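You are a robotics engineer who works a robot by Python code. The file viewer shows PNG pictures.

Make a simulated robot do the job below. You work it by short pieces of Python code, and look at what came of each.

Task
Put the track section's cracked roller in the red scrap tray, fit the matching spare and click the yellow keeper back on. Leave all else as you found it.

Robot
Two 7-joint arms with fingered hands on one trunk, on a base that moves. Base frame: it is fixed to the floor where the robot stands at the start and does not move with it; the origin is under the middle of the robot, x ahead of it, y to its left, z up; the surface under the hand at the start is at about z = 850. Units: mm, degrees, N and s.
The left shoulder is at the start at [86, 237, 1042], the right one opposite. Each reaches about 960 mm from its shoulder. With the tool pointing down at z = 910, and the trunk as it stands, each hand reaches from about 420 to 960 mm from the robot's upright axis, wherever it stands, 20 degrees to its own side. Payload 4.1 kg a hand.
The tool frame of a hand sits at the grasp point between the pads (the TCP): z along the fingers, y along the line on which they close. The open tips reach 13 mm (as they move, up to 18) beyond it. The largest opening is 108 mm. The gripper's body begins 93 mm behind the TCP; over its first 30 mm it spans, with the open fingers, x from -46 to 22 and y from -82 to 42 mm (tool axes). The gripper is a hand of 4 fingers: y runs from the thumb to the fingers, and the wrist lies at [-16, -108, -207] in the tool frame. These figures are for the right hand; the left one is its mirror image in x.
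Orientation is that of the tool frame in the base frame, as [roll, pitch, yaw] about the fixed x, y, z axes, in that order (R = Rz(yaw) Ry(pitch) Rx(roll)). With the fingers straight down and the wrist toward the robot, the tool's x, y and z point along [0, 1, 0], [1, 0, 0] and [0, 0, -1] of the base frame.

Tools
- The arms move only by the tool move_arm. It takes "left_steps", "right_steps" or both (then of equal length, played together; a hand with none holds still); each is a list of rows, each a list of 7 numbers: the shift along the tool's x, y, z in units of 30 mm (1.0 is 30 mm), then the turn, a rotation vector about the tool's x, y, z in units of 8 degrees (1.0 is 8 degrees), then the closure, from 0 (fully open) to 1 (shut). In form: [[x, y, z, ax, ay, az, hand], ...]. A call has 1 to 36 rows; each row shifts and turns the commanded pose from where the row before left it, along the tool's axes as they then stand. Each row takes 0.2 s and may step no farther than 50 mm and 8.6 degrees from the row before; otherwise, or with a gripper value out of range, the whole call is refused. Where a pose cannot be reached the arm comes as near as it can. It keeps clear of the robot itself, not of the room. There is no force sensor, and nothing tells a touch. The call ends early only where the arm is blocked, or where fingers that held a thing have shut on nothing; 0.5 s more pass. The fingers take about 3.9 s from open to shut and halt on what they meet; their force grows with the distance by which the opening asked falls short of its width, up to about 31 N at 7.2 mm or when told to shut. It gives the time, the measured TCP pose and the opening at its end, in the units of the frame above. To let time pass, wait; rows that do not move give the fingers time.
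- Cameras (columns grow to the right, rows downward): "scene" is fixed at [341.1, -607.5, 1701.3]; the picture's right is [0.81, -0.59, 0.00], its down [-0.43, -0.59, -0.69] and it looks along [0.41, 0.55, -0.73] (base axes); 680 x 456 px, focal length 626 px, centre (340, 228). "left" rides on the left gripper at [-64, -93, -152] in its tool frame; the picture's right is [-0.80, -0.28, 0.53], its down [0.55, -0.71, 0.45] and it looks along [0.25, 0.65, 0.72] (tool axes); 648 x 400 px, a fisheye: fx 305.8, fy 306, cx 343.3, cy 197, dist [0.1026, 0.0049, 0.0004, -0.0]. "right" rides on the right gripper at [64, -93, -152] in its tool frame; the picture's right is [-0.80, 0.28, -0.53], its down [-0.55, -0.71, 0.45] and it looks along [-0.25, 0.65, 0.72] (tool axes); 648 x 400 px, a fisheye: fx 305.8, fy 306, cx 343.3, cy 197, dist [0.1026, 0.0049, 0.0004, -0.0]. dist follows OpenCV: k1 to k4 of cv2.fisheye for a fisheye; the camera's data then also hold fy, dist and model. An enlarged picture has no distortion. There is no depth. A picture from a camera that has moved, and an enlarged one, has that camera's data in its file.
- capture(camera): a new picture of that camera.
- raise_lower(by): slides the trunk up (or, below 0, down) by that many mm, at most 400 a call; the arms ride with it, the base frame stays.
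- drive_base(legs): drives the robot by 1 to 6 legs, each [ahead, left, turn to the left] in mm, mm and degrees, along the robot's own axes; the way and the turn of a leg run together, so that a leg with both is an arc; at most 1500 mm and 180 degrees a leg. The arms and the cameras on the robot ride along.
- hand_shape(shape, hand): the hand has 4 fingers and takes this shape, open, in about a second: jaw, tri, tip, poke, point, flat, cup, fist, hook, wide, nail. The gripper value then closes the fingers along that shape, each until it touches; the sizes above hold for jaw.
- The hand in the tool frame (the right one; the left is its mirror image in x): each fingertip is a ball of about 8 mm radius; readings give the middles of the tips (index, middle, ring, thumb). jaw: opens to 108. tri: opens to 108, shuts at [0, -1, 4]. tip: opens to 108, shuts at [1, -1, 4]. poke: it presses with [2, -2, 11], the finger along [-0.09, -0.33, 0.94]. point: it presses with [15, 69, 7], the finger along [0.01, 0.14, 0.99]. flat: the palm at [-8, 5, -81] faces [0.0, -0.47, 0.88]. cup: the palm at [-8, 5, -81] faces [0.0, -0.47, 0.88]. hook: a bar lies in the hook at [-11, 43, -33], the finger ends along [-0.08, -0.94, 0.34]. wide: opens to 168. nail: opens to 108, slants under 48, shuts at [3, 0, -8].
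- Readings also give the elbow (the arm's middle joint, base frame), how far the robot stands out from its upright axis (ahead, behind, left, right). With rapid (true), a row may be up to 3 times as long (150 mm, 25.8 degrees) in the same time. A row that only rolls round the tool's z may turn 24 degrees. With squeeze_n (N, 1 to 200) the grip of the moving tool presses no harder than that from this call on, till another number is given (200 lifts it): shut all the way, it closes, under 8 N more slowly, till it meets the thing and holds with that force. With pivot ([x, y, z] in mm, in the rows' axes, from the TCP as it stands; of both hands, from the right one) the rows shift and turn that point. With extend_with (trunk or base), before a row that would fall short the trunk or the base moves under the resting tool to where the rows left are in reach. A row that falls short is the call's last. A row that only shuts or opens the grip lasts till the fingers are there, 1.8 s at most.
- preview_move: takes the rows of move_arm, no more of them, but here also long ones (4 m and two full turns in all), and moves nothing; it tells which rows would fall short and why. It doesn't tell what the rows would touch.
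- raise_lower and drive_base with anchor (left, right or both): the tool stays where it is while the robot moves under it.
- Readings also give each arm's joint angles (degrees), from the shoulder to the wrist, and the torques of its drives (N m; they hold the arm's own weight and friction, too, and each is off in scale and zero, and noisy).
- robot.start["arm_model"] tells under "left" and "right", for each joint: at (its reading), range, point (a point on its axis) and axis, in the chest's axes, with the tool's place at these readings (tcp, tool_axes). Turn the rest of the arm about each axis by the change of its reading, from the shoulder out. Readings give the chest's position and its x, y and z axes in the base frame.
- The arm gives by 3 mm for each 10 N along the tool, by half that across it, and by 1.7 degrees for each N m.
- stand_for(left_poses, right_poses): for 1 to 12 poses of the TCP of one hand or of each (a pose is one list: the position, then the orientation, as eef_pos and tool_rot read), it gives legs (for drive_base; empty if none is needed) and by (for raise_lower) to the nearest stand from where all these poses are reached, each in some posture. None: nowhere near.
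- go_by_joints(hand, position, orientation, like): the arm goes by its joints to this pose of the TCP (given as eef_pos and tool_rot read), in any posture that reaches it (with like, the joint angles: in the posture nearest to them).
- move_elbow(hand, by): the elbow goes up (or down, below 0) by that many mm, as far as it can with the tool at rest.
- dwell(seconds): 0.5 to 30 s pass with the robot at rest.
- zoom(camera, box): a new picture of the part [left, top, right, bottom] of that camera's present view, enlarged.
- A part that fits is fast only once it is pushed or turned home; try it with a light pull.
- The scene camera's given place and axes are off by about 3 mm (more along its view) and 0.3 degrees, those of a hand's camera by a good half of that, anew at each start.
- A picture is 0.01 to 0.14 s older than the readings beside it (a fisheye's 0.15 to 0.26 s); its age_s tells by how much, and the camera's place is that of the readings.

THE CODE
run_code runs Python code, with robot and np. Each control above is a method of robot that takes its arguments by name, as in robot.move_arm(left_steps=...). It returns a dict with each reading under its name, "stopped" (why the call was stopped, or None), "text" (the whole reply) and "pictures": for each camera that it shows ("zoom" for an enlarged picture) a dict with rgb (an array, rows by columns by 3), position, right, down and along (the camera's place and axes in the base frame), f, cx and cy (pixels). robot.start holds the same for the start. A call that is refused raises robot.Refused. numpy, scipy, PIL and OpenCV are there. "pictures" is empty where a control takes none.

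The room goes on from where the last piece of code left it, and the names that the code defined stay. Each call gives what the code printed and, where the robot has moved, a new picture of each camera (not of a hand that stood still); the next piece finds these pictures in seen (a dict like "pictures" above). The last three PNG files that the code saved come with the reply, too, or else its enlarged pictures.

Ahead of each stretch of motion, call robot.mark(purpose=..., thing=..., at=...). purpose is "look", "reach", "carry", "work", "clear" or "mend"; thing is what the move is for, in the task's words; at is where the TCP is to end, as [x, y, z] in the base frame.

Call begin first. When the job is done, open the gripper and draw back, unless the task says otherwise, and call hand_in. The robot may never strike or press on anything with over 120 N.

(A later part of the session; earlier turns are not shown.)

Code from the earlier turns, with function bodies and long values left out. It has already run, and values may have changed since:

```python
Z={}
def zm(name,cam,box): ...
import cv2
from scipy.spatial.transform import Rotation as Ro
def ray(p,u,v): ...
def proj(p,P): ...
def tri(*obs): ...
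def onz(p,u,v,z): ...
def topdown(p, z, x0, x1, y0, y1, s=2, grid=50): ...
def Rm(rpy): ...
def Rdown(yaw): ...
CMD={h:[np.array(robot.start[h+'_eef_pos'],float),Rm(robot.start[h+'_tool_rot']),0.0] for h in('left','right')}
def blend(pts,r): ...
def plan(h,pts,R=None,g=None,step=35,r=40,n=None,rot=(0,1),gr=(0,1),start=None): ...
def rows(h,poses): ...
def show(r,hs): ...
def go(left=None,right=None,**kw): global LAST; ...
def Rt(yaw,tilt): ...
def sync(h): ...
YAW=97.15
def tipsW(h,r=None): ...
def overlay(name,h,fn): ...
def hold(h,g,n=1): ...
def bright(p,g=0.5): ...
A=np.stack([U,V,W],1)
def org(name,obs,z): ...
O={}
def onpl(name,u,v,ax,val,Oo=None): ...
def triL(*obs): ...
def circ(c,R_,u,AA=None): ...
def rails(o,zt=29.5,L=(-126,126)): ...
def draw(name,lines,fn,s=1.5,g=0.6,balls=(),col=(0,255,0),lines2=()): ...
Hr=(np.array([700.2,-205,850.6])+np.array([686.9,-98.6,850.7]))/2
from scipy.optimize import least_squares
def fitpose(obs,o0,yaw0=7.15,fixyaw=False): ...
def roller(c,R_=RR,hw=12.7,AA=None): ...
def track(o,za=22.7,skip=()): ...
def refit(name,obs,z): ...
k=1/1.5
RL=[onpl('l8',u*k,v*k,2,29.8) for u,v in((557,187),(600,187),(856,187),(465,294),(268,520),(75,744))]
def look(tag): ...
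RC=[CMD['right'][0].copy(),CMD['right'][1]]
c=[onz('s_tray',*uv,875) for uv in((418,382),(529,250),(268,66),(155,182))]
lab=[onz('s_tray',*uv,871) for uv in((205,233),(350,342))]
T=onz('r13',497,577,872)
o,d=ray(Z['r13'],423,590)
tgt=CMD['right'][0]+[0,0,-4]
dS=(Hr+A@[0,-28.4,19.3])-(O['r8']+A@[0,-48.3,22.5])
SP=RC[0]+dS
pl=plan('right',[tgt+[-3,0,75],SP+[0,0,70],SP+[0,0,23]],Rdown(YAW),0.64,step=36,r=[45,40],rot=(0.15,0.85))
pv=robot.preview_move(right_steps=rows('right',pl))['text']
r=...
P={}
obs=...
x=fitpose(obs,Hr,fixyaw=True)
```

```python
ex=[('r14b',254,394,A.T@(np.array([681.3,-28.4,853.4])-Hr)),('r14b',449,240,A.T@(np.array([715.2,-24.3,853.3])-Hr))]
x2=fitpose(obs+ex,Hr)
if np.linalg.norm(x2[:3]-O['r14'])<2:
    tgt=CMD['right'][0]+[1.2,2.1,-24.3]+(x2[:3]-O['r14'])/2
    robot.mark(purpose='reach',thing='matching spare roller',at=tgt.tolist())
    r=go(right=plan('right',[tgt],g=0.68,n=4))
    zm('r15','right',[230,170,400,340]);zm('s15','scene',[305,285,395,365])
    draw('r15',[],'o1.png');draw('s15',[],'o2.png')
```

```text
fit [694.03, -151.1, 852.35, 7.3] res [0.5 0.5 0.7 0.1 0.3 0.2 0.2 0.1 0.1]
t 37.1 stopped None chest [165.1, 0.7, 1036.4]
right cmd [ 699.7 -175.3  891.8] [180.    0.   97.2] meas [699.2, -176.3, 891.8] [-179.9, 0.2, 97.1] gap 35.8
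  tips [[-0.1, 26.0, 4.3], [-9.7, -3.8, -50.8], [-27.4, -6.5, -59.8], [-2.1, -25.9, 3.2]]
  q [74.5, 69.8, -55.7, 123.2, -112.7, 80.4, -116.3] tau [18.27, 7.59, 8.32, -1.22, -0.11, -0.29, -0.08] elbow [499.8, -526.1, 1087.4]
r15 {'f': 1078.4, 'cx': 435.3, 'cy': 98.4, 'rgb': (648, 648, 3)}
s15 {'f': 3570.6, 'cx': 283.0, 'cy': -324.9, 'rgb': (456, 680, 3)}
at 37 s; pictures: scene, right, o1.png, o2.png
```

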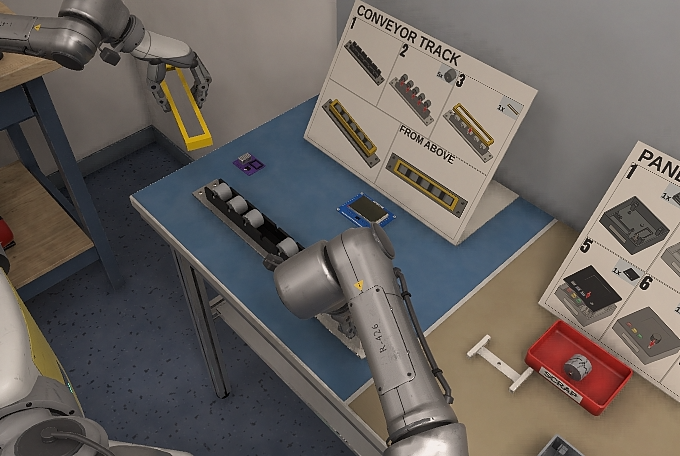

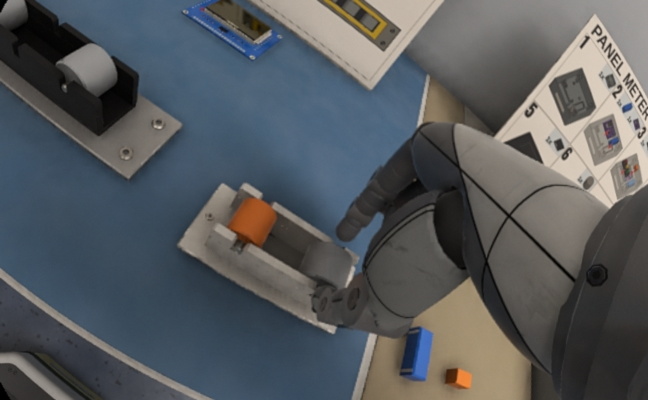

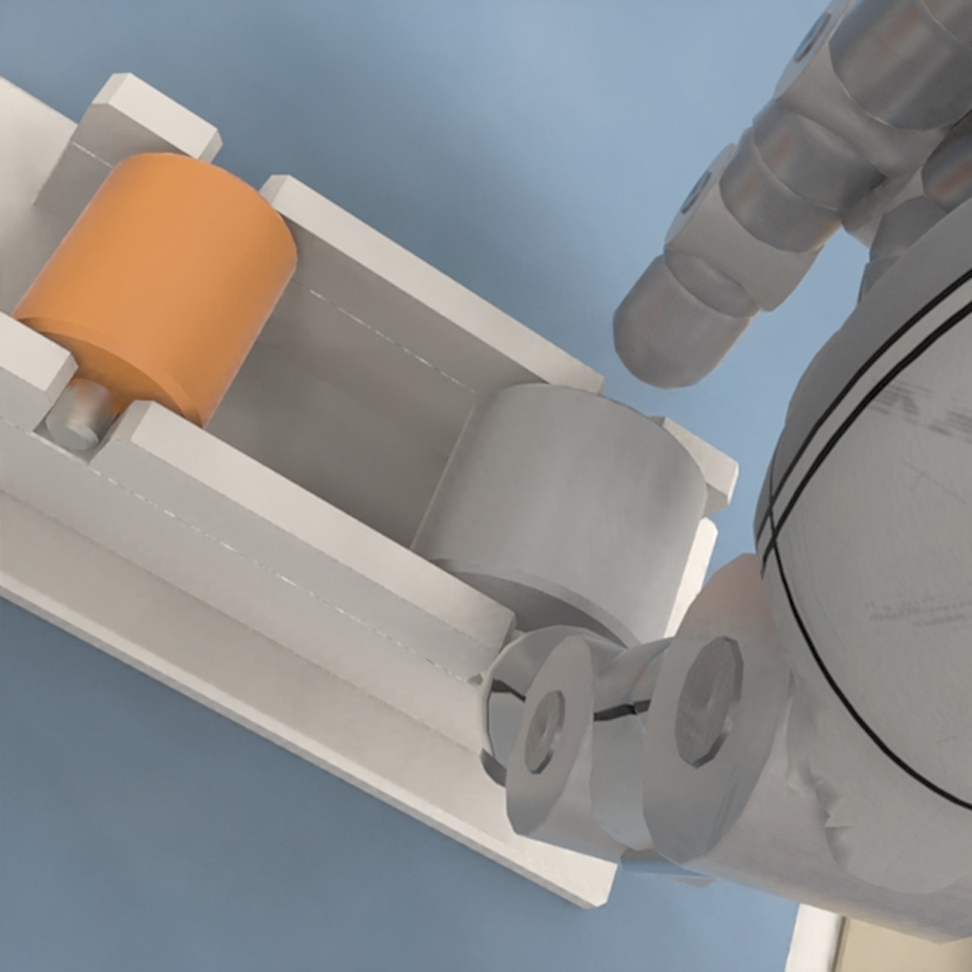

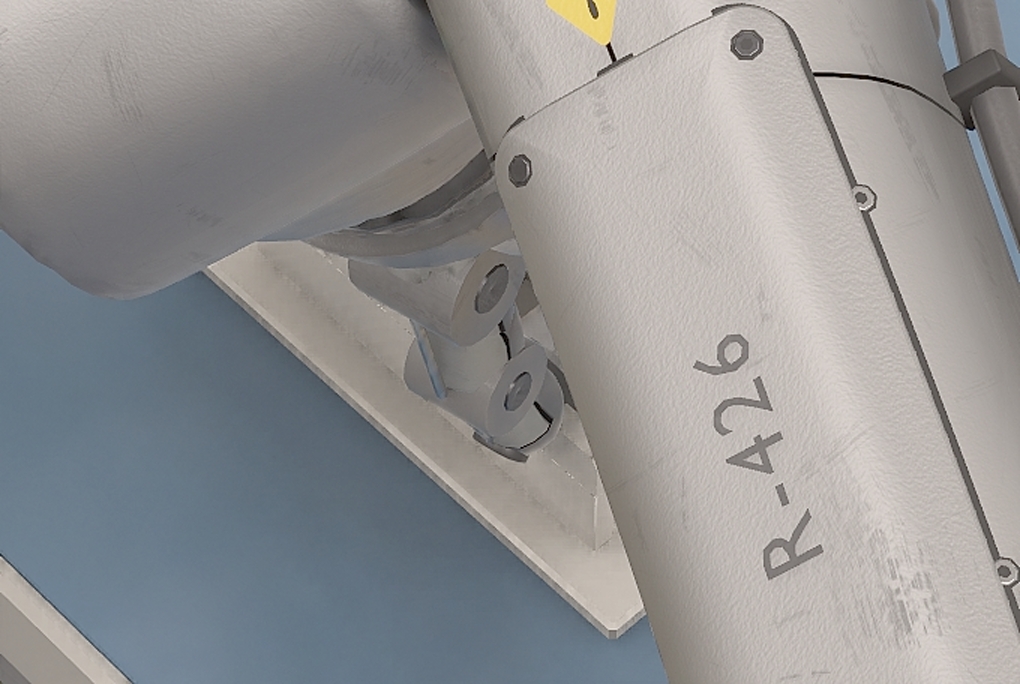

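```python
r=go(right=hold('right',1.0,2),squeeze_n=12)
SG=CMD['right'][0].copy()
if 18<r['right_finger_gap']<26:
    tgt=SG+[0,0,20]
    robot.mark(purpose='carry',thing='matching spare roller',at=tgt.tolist())
    r=go(right=plan('right',[tgt],n=5))
zm('r16','right',[230,170,400,340]);zm('s16','scene',[305,285,395,365])
draw('r16',[],'o1.png');draw('s16',[],'o2.png')
```

```text
t 38.4 stopped None chest [165.0, 0.8, 1036.5]
right cmd [ 699.7 -175.3  891.8] [180.    0.   97.2] meas [697.9, -175.8, 892.7] [-179.8, 0.2, 97.1] gap 22.6
  tips [[0.0, 15.7, 4.3], [-8.6, -4.0, -56.9], [-27.0, -6.1, -66.0], [-1.7, -22.0, 2.7]]
  q [74.7, 69.8, -55.6, 123.1, -112.6, 80.5, -116.3] tau [17.52, 6.44, 7.06, -1.16, 0.11, -0.02, -0.13] elbow [500.6, -523.2, 1088.6]
t 39.9 stopped None chest [165.2, 0.6, 1036.4]
right cmd [ 699.7 -175.3  911.8] [180.    0.   97.2] meas [699.3, -177.4, 911.6] [-179.9, 0.3, 97.1] gap 21.8
  tips [[1.1, 15.4, 4.2], [-8.4, -3.6, -61.5], [-27.5, -4.3, -70.2], [-1.7, -22.0, 2.7]]
  q [76.3, 70.3, -54.6, 122.4, -110.3, 81.5, -117.4] tau [18.53, 7.25, 8.33, -1.49, -0.03, -0.41, 0.01] elbow [500.8, -524.9, 1098.3]
r16 {'f': 1078.4, 'cx': 435.3, 'cy': 98.4, 'rgb': (648, 648, 3)}
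s16 {'f': 3570.6, 'cx': 283.0, 'cy': -324.9, 'rgb': (456, 680, 3)}
at 40 s; pictures: scene, right, o1.png, o2.png
```

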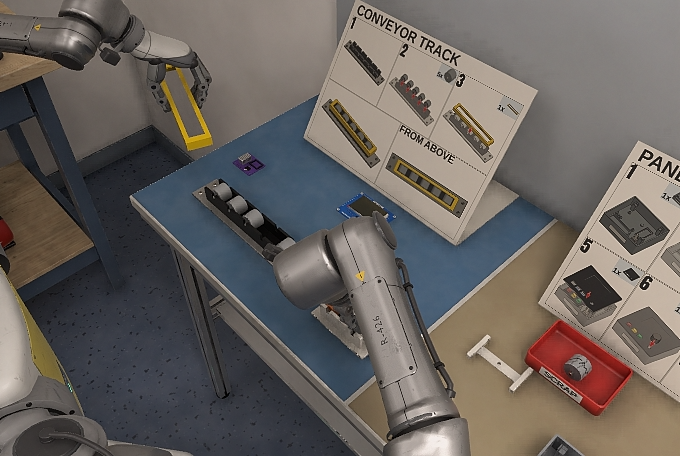

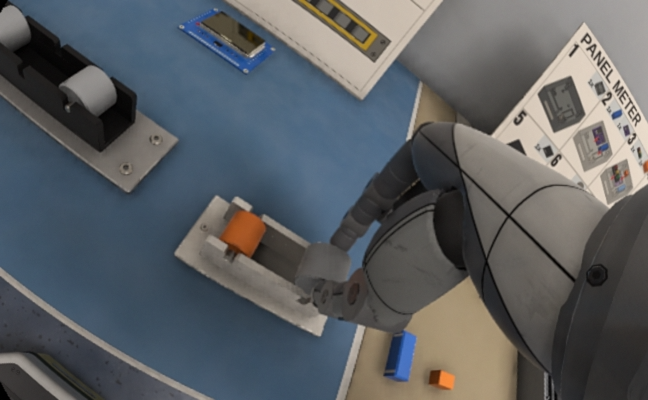

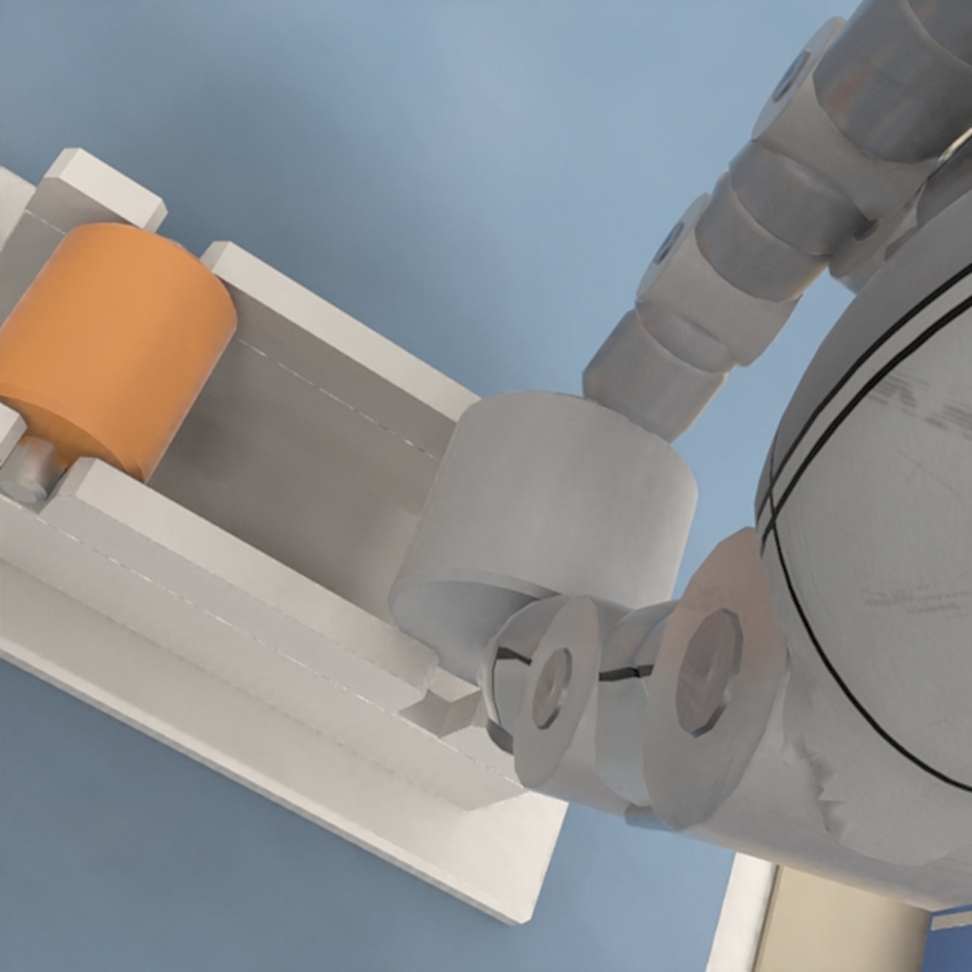

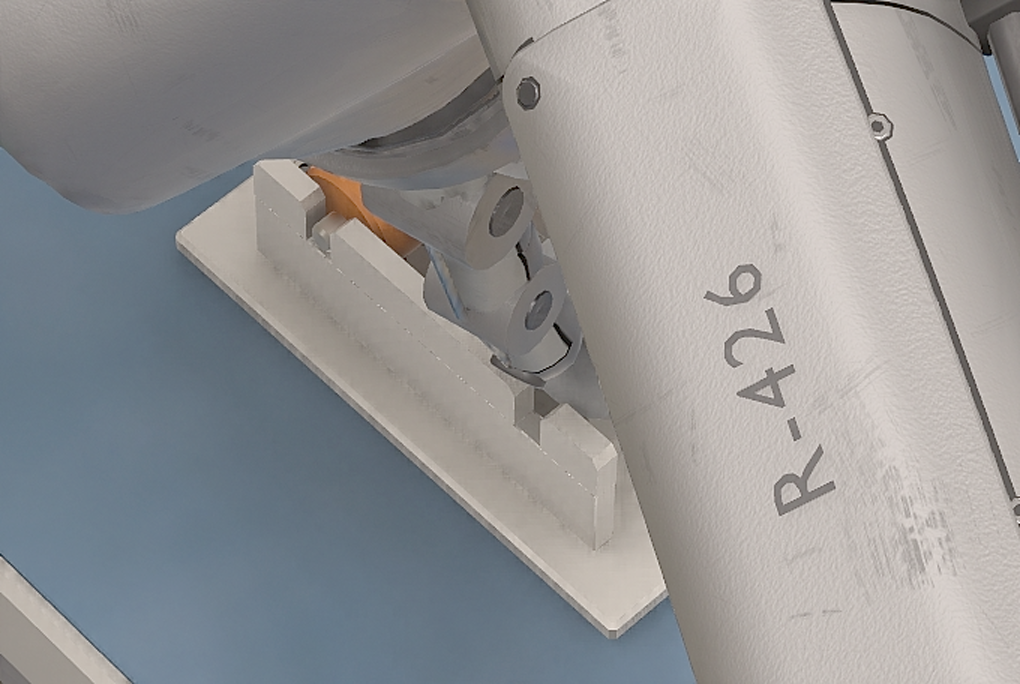

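```python
tgt=RC[0]+A@[2.8,-0.3,29]
pl=plan('right',[[SG[0],SG[1],968],[tgt[0],tgt[1],968],tgt],step=30,r=[42,35])
pv=robot.preview_move(right_steps=rows('right',pl))['text'];print(pv)
if pv.startswith('every'):
    robot.mark(purpose='carry',thing='matching spare roller',at=tgt.tolist())
    r=go(right=pl);look('17')
```

```text
every row is in reach
right fingertips at the last pose, as now bent (base frame): [[702.0, 77.0, 924.0], [685.0, 65.0, 990.0], [686.0, 47.0, 998.0], [665.0, 70.0, 925.0]]
t 43.1 stopped None chest [165.5, 1.5, 1036.0]
right cmd [688.3  75.9 928.2] [180.    0.   97.2] meas [686.5, 73.2, 927.7] [-179.9, 0.3, 97.1] gap 20.4
  tips [[1.4, 15.6, 4.1], [-8.4, -3.6, -61.5], [-27.5, -4.3, -70.2], [-1.7, -22.0, 2.7]]
  q [94.8, 31.7, -63.2, 106.1, -115.7, 95.4, -96.7] tau [22.05, 7.09, 9.17, -1.15, -0.15, -0.15, -0.07] elbow [629.0, -283.9, 1123.1]
r17 {'f': 1078.4, 'cx': 435.3, 'cy': 98.4, 'rgb': (648, 648, 3)}
l17 {'f': 953.0, 'cx': -752.0, 'cy': 872.2, 'rgb': (648, 648, 3)}
s17 {'f': 3758.5, 'cx': 760.0, 'cy': 228.0, 'rgb': (456, 680, 3)}
at 43 s; pictures: scene, right, o0.png, o1.png, o2.png
```

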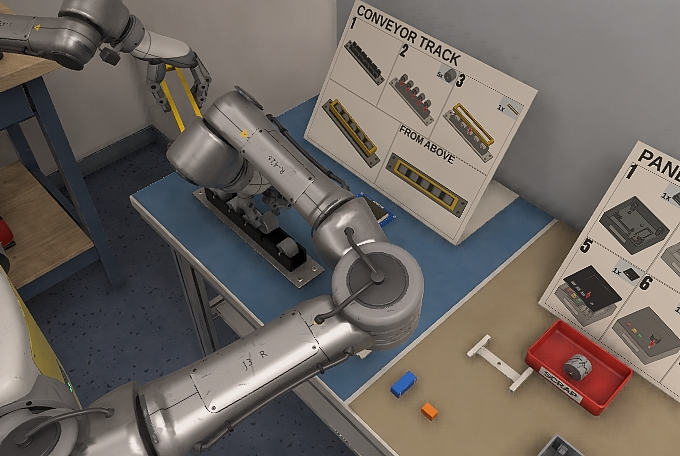

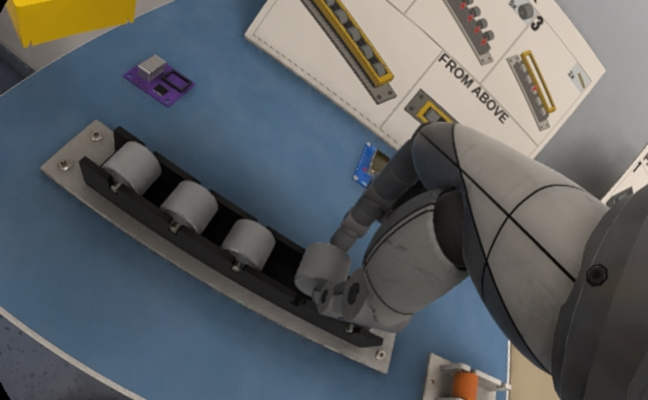

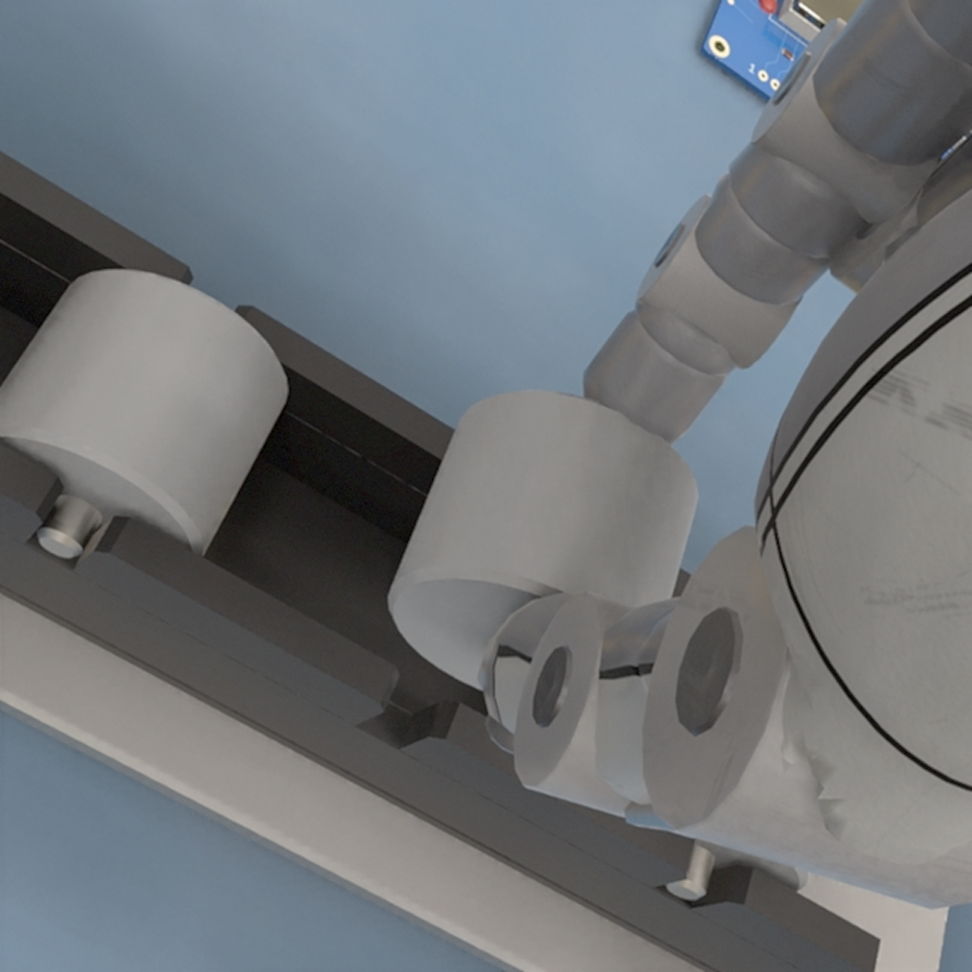

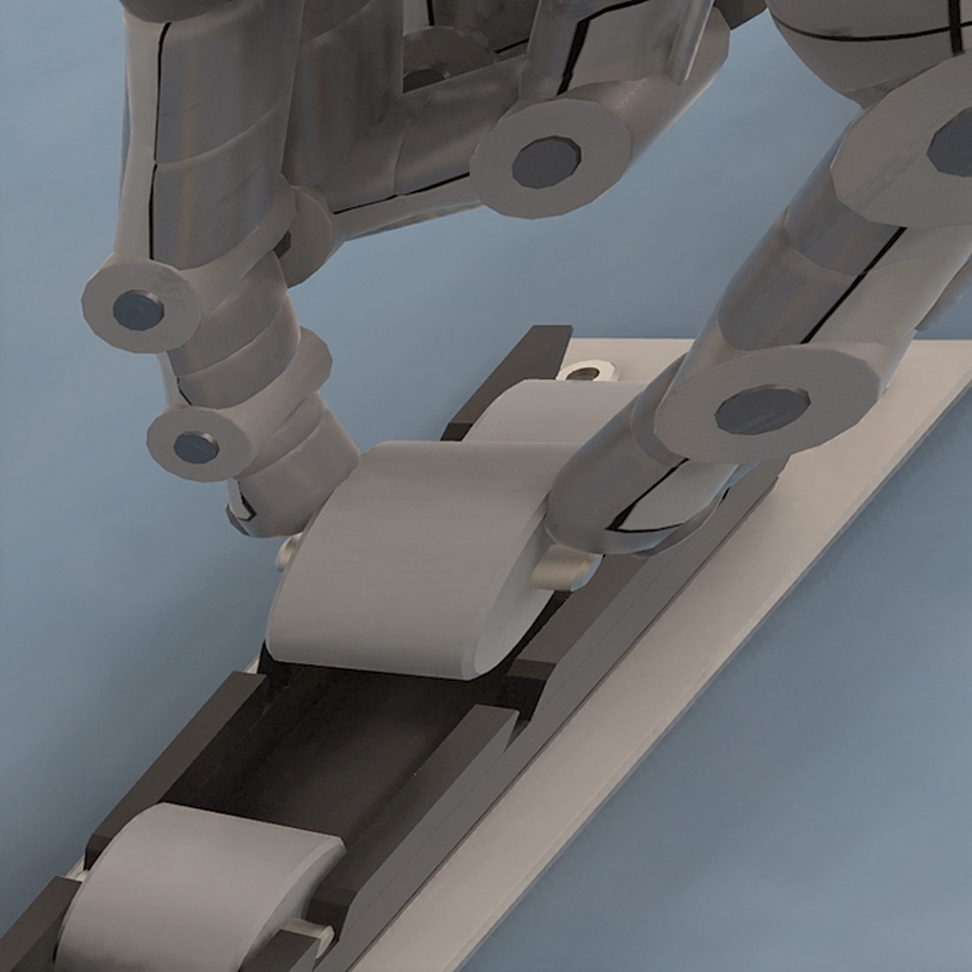

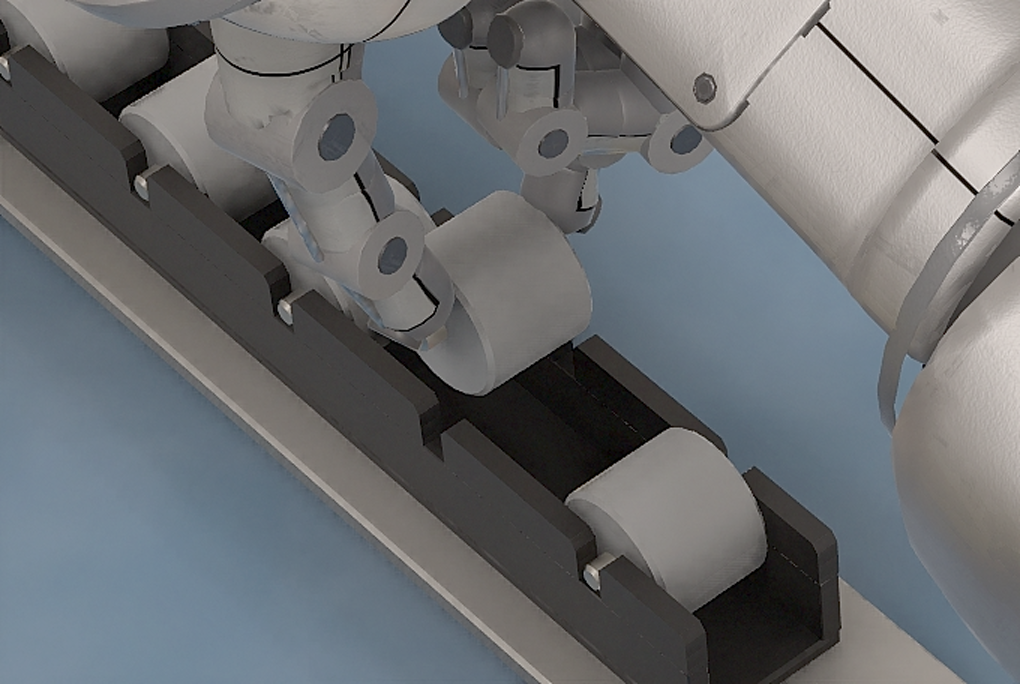

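```python
refit('l17',[(531*k,325*k,RL[0]),(573*k,325*k,RL[1]),(446*k,424*k,RL[3])],855.8)
refit('r17',[(59*k,544*k,(-18,0.3,22.5)),(685*k,891*k,(-18,-96.4,22.5)),(249*k,305*k,(19.2,-4.8,30.1))],856.1)
def hull(n,c,B):
    pts=np.vstack([circ(c,16,s*11.8,B) for s in(1,-1)]+[circ(c,15.1,s*12.7,B) for s in(1,-1)])
    return cv2.convexHull((proj(Z[n],pts)*1.5).astype(np.float32))
def fitroller(sil,x0):
    def res(x):
        B=A@Ro.from_euler('zy',x[3:5],degrees=True).as_matrix();out=[]
        for n,pts in sil.items():
            H=hull(n,O[n]+A@x[:3],B);out+=[cv2.pointPolygonTest(H,(float(u),float(v)),True) for u,v in pts]
        return np.array(out)
    def jac(x): return np.stack([(res(x+e*.05)-res(x-e*.05))/.1 for e in np.eye(5)],1)
    s=least_squares(res,x0,jac=jac);print(s.x,'rms px',np.sqrt(np.mean(s.fun**2)));return s.x
sil={'r17':[(388,603),(403,638),(440,668),(425,505),(458,428),(490,397),(535,390),(575,396),(680,455),(697,490),(683,560)],
'l17':[(385,441),(480,442),(560,444),(340,484),(290,565),(266,630),(275,659),(370,670),(470,680),(510,655),(545,605)],
's17':[(505,190),(460,213),(560,236),(585,275),(592,310),(580,335),(530,366),(480,396),(450,386),(430,368)]}
x=fitroller(sil,[0,-48.3,51,0,0])
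# the same fit on the cracked roller as it lay seated
sil0={'r10':[(445,462),(475,400),(540,374),(600,385),(660,415),(695,458),(703,490),(680,565)],
'l10':[(340,591),(430,599),(520,608),(290,638),(250,695),(228,760),(240,783),(310,793),(380,805)]}
x0=fitroller(sil0,[0,-48.3,22.5,0,0])
```

```text
l17 [[681.  123.5 855.8]
 [680.6 123.5 855.8]
 [680.9 123.8 855.8]]
r17 [[679.6 119.1 856.1]
 [679.3 119.  856.1]
 [679.6 119.8 856.1]]
[ -1.3 -48.3  52.8   0.1   2.7] rms px 2.8641743736685368
[ -1.4 -46.9  23.9  -1.2   1.2] rms px 1.8617920054465518
at 43 s; pictures: none, as the robot has not moved
```

```python
print('pin',triL(('l17',588*k,570*k),('s17',421*k,347*k)),'cracked lifted 20',triL(('l12',560*k,631*k),('s12',422*k,378*k)) if O.setdefault('l12',O['l10']) is not None else '')
sil0['s8b']=[(430,206),(380,234),(326,269),(321,281),(480,235),(510,280),(519,315),(510,342),(450,383)]
x0=fitroller(sil0,[0,-48.3,22.5,0,0])
B=A@Ro.from_euler('zy',x[3:5],degrees=True).as_matrix()
for j,n in enumerate(('r17','l17','s17')): draw(n,track(O[n],22.5,skip=(-1,)),f'o{j}.png',lines2=roller(O[n]+A@x[:3],AA=B))
print(A.T@B[:,0]*19,A.T@B[:,2]*16)
```

```text
pin (array([-19.4, -49.9,  51.8]), array([0.1, 0.1])) cracked lifted 20 (array([-19.6, -48.5,  41.6]), array([0.6, 0.6]))
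[  0.3 -48.3  22.1   3.2  -0.7] rms px 2.8532996349794013
[19.   0.  -0.9] [ 0.8  0.  16. ]
at 43 s; pictures: o0.png, o1.png, o2.png
```

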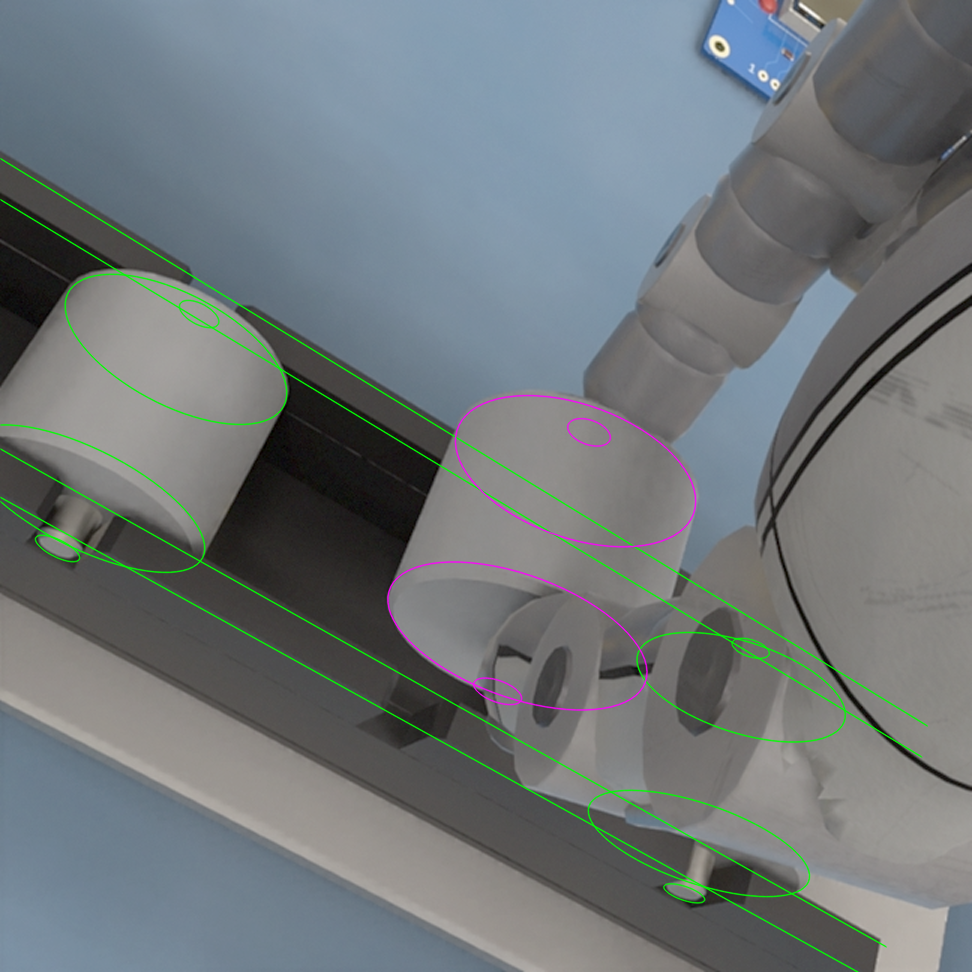

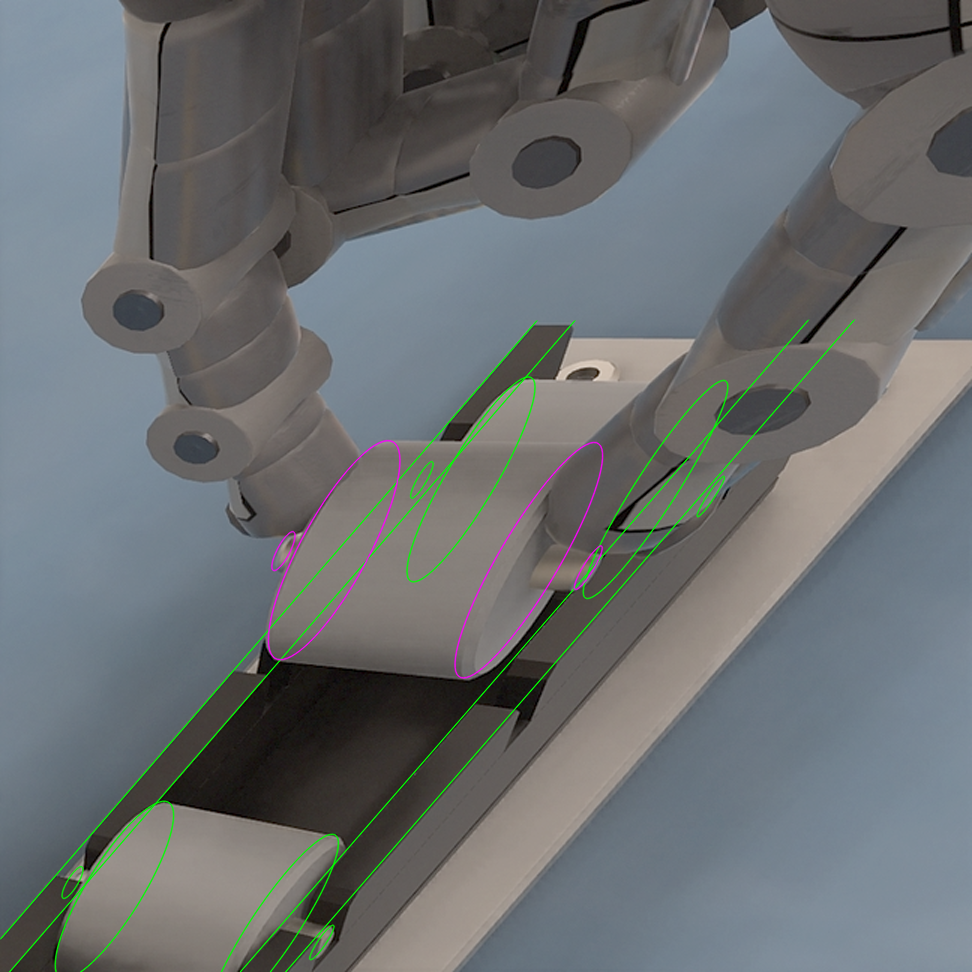

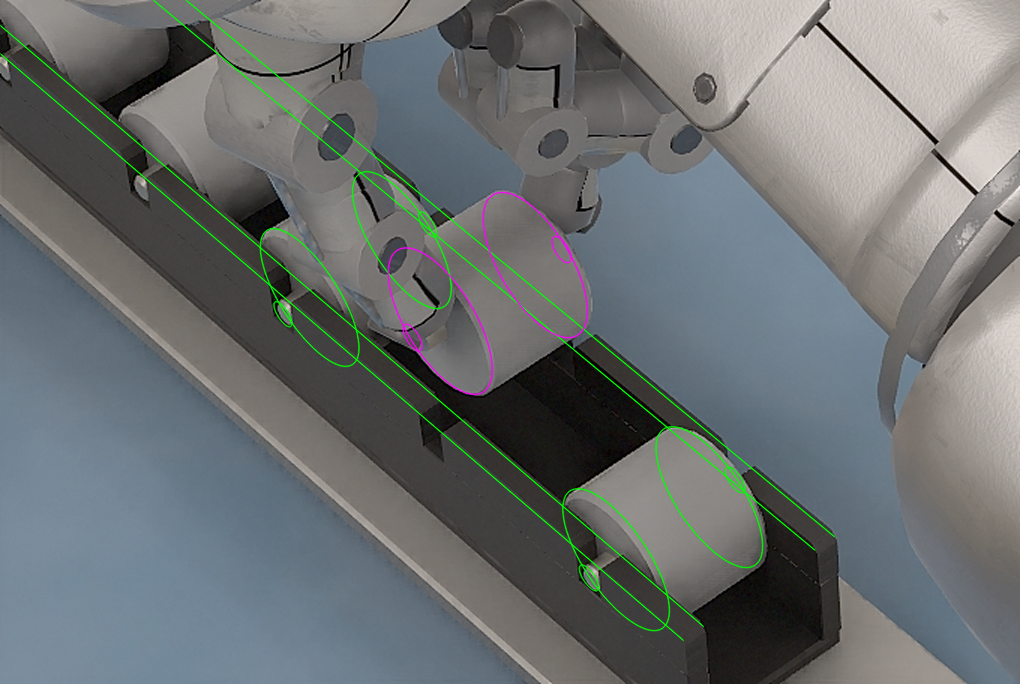

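```python
p0=CMD['right'][0].copy();SE=p0+A@[1.4,0.6,-29.5]
robot.mark(purpose='carry',thing='matching spare roller',at=SE.tolist())
Rr=CMD['right'][1]
r=go(right=[[p0+A@d,Rr,1.0] for d in([1,0.4,-1.5],[1.4,0.6,-4],[1.4,0.6,-8],[1.4,0.6,-13],[1.4,0.6,-17])]);look('18')
```

```text
t 44.6 stopped None chest [165.7, 1.5, 1036.0]
right cmd [689.6  76.7 911.2] [180.    0.   97.2] meas [688.3, 75.1, 909.8] [-179.9, 0.3, 97.1] gap 20.4
  tips [[1.4, 15.6, 4.1], [-8.4, -3.6, -61.5], [-27.5, -4.3, -70.2], [-1.7, -22.0, 2.7]]
  q [93.5, 31.2, -64.5, 106.3, -117.3, 94.5, -96.0] tau [22.18, 6.43, 9.16, -0.76, -0.19, -0.11, 0.0] elbow [631.3, -284.2, 1113.1]
r18 {'f': 1078.4, 'cx': 435.3, 'cy': 98.4, 'rgb': (648, 648, 3)}
l18 {'f': 953.0, 'cx': -752.0, 'cy': 872.2, 'rgb': (648, 648, 3)}
s18 {'f': 3758.5, 'cx': 760.0, 'cy': 228.0, 'rgb': (456, 680, 3)}
at 45 s; pictures: scene, right, o0.png, o1.png, o2.png
```

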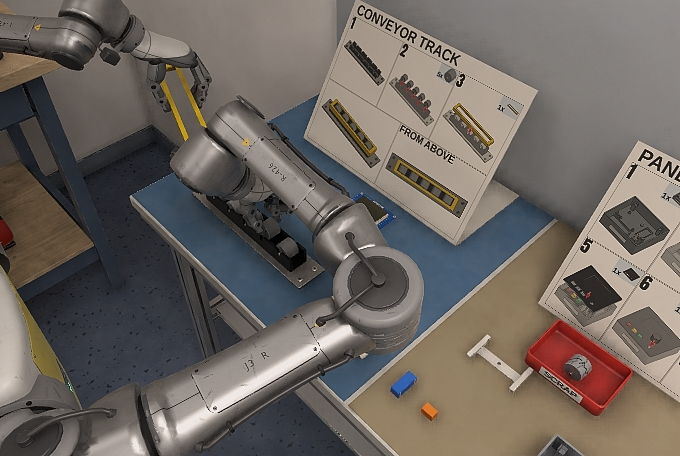

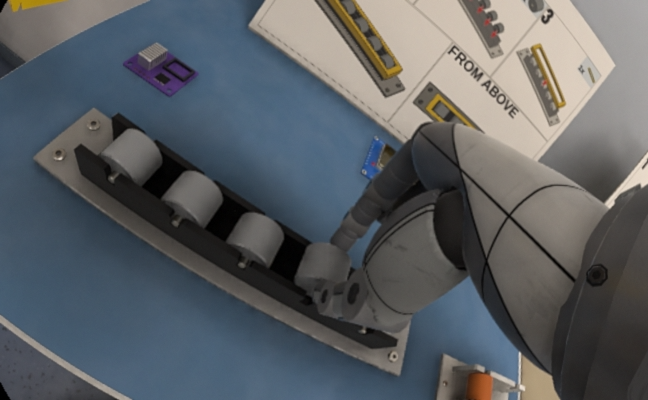

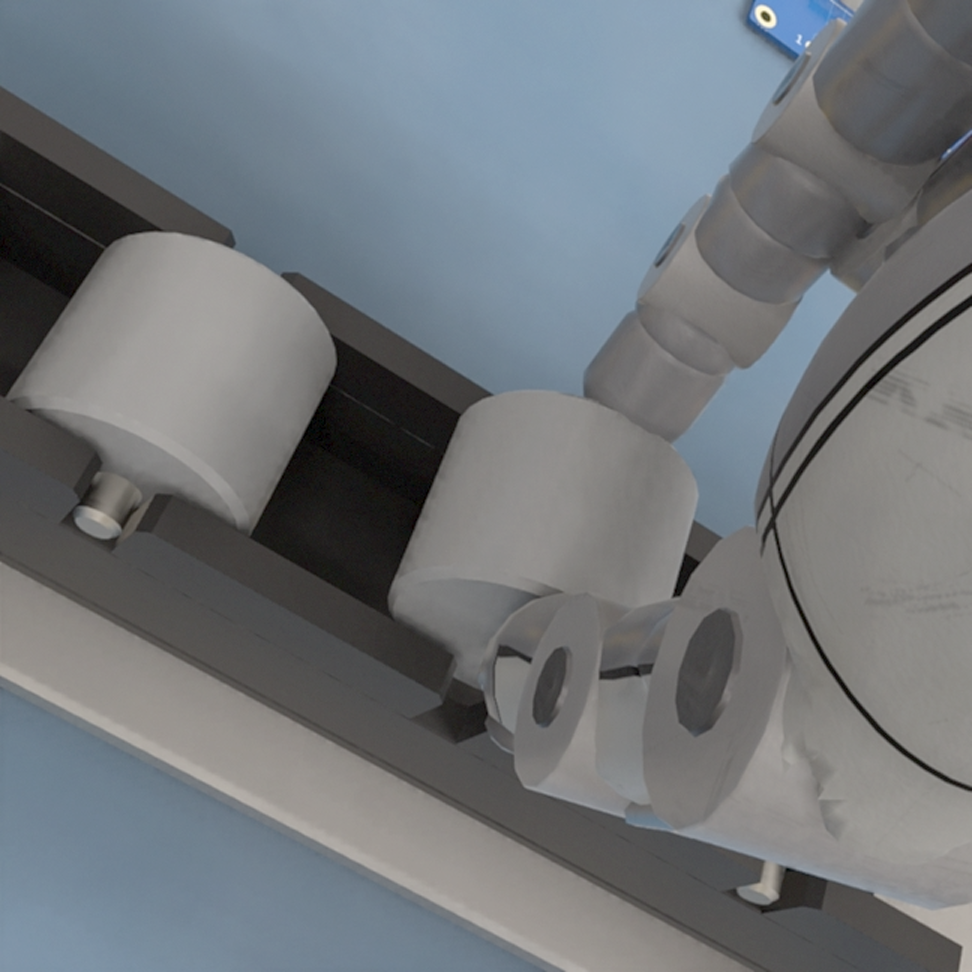

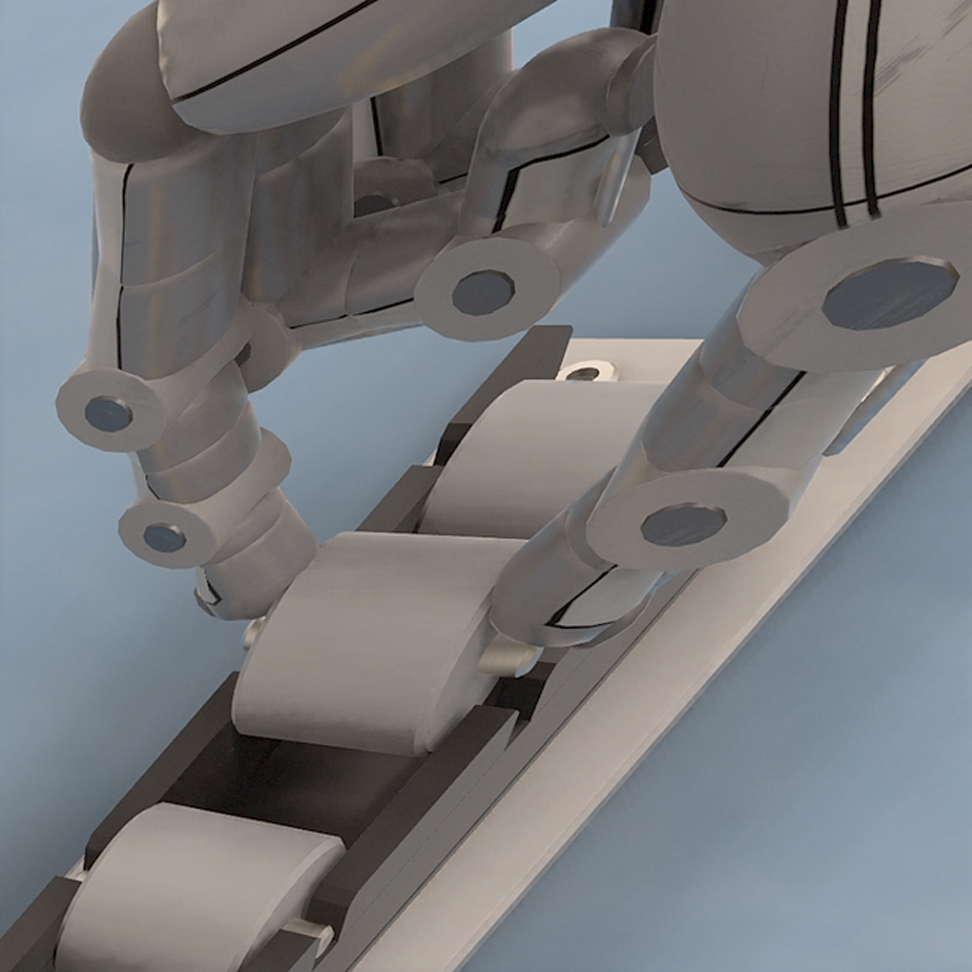

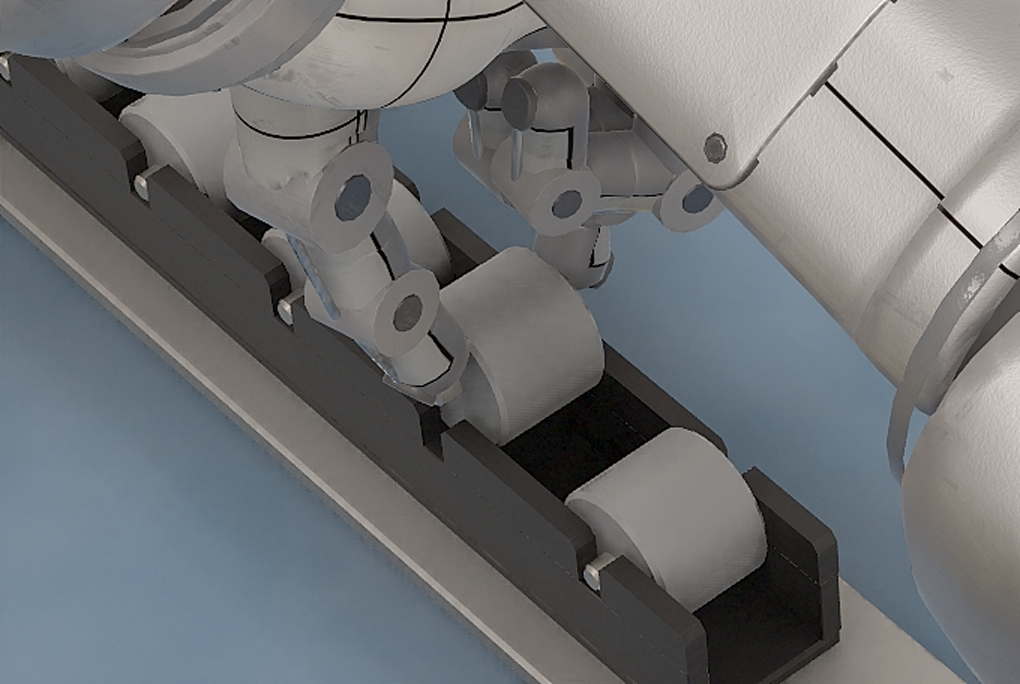

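```python
refit('l18',[(531*k,325*k,RL[0]),(573*k,325*k,RL[1]),(446*k,424*k,RL[3])],855.8)
pin=triL(('l18',530*k,657*k),('s18',436*k,401*k));print(pin)
dv=float(np.clip(-48.8-pin[0][1],-1.2,1.2));du=float(np.clip(-18.2-pin[0][0],-.7,.7))
p0=CMD['right'][0].copy()
robot.mark(purpose='work',thing='matching spare roller',at=(p0+A@[du,dv,-12.5]).tolist())
r=go(right=[[p0+A@[du,dv,d],Rr,1.0] for d in(-2,-5,-8,-11,-12.5)]);look('19')
```

```text
l18 [[681.1 123.5 855.8]
 [680.7 123.4 855.8]
 [681.  123.8 855.8]]
(array([-17.1, -49.5,  34.6]), array([0.1, 0.1]))
t 46.1 stopped None chest [165.6, 1.3, 1036.0]
right cmd [688.9  77.3 898.7] [180.    0.   97.2] meas [688.3, 75.0, 899.8] [-179.9, 0.3, 97.1] gap 20.5
  tips [[1.4, 15.6, 4.1], [-8.4, -3.6, -61.5], [-27.5, -4.3, -70.2], [-1.7, -22.0, 2.7]]
  q [92.8, 30.9, -65.3, 106.7, -118.3, 94.0, -95.3] tau [21.85, 6.79, 9.15, -0.61, -0.09, -0.31, -0.03] elbow [630.9, -285.9, 1105.5]
r19 {'f': 1078.4, 'cx': 435.3, 'cy': 98.4, 'rgb': (648, 648, 3)}
l19 {'f': 953.0, 'cx': -752.0, 'cy': 872.2, 'rgb': (648, 648, 3)}
s19 {'f': 3758.5, 'cx': 760.0, 'cy': 228.0, 'rgb': (456, 680, 3)}
at 46 s; pictures: scene, right, o0.png, o1.png, o2.png
```

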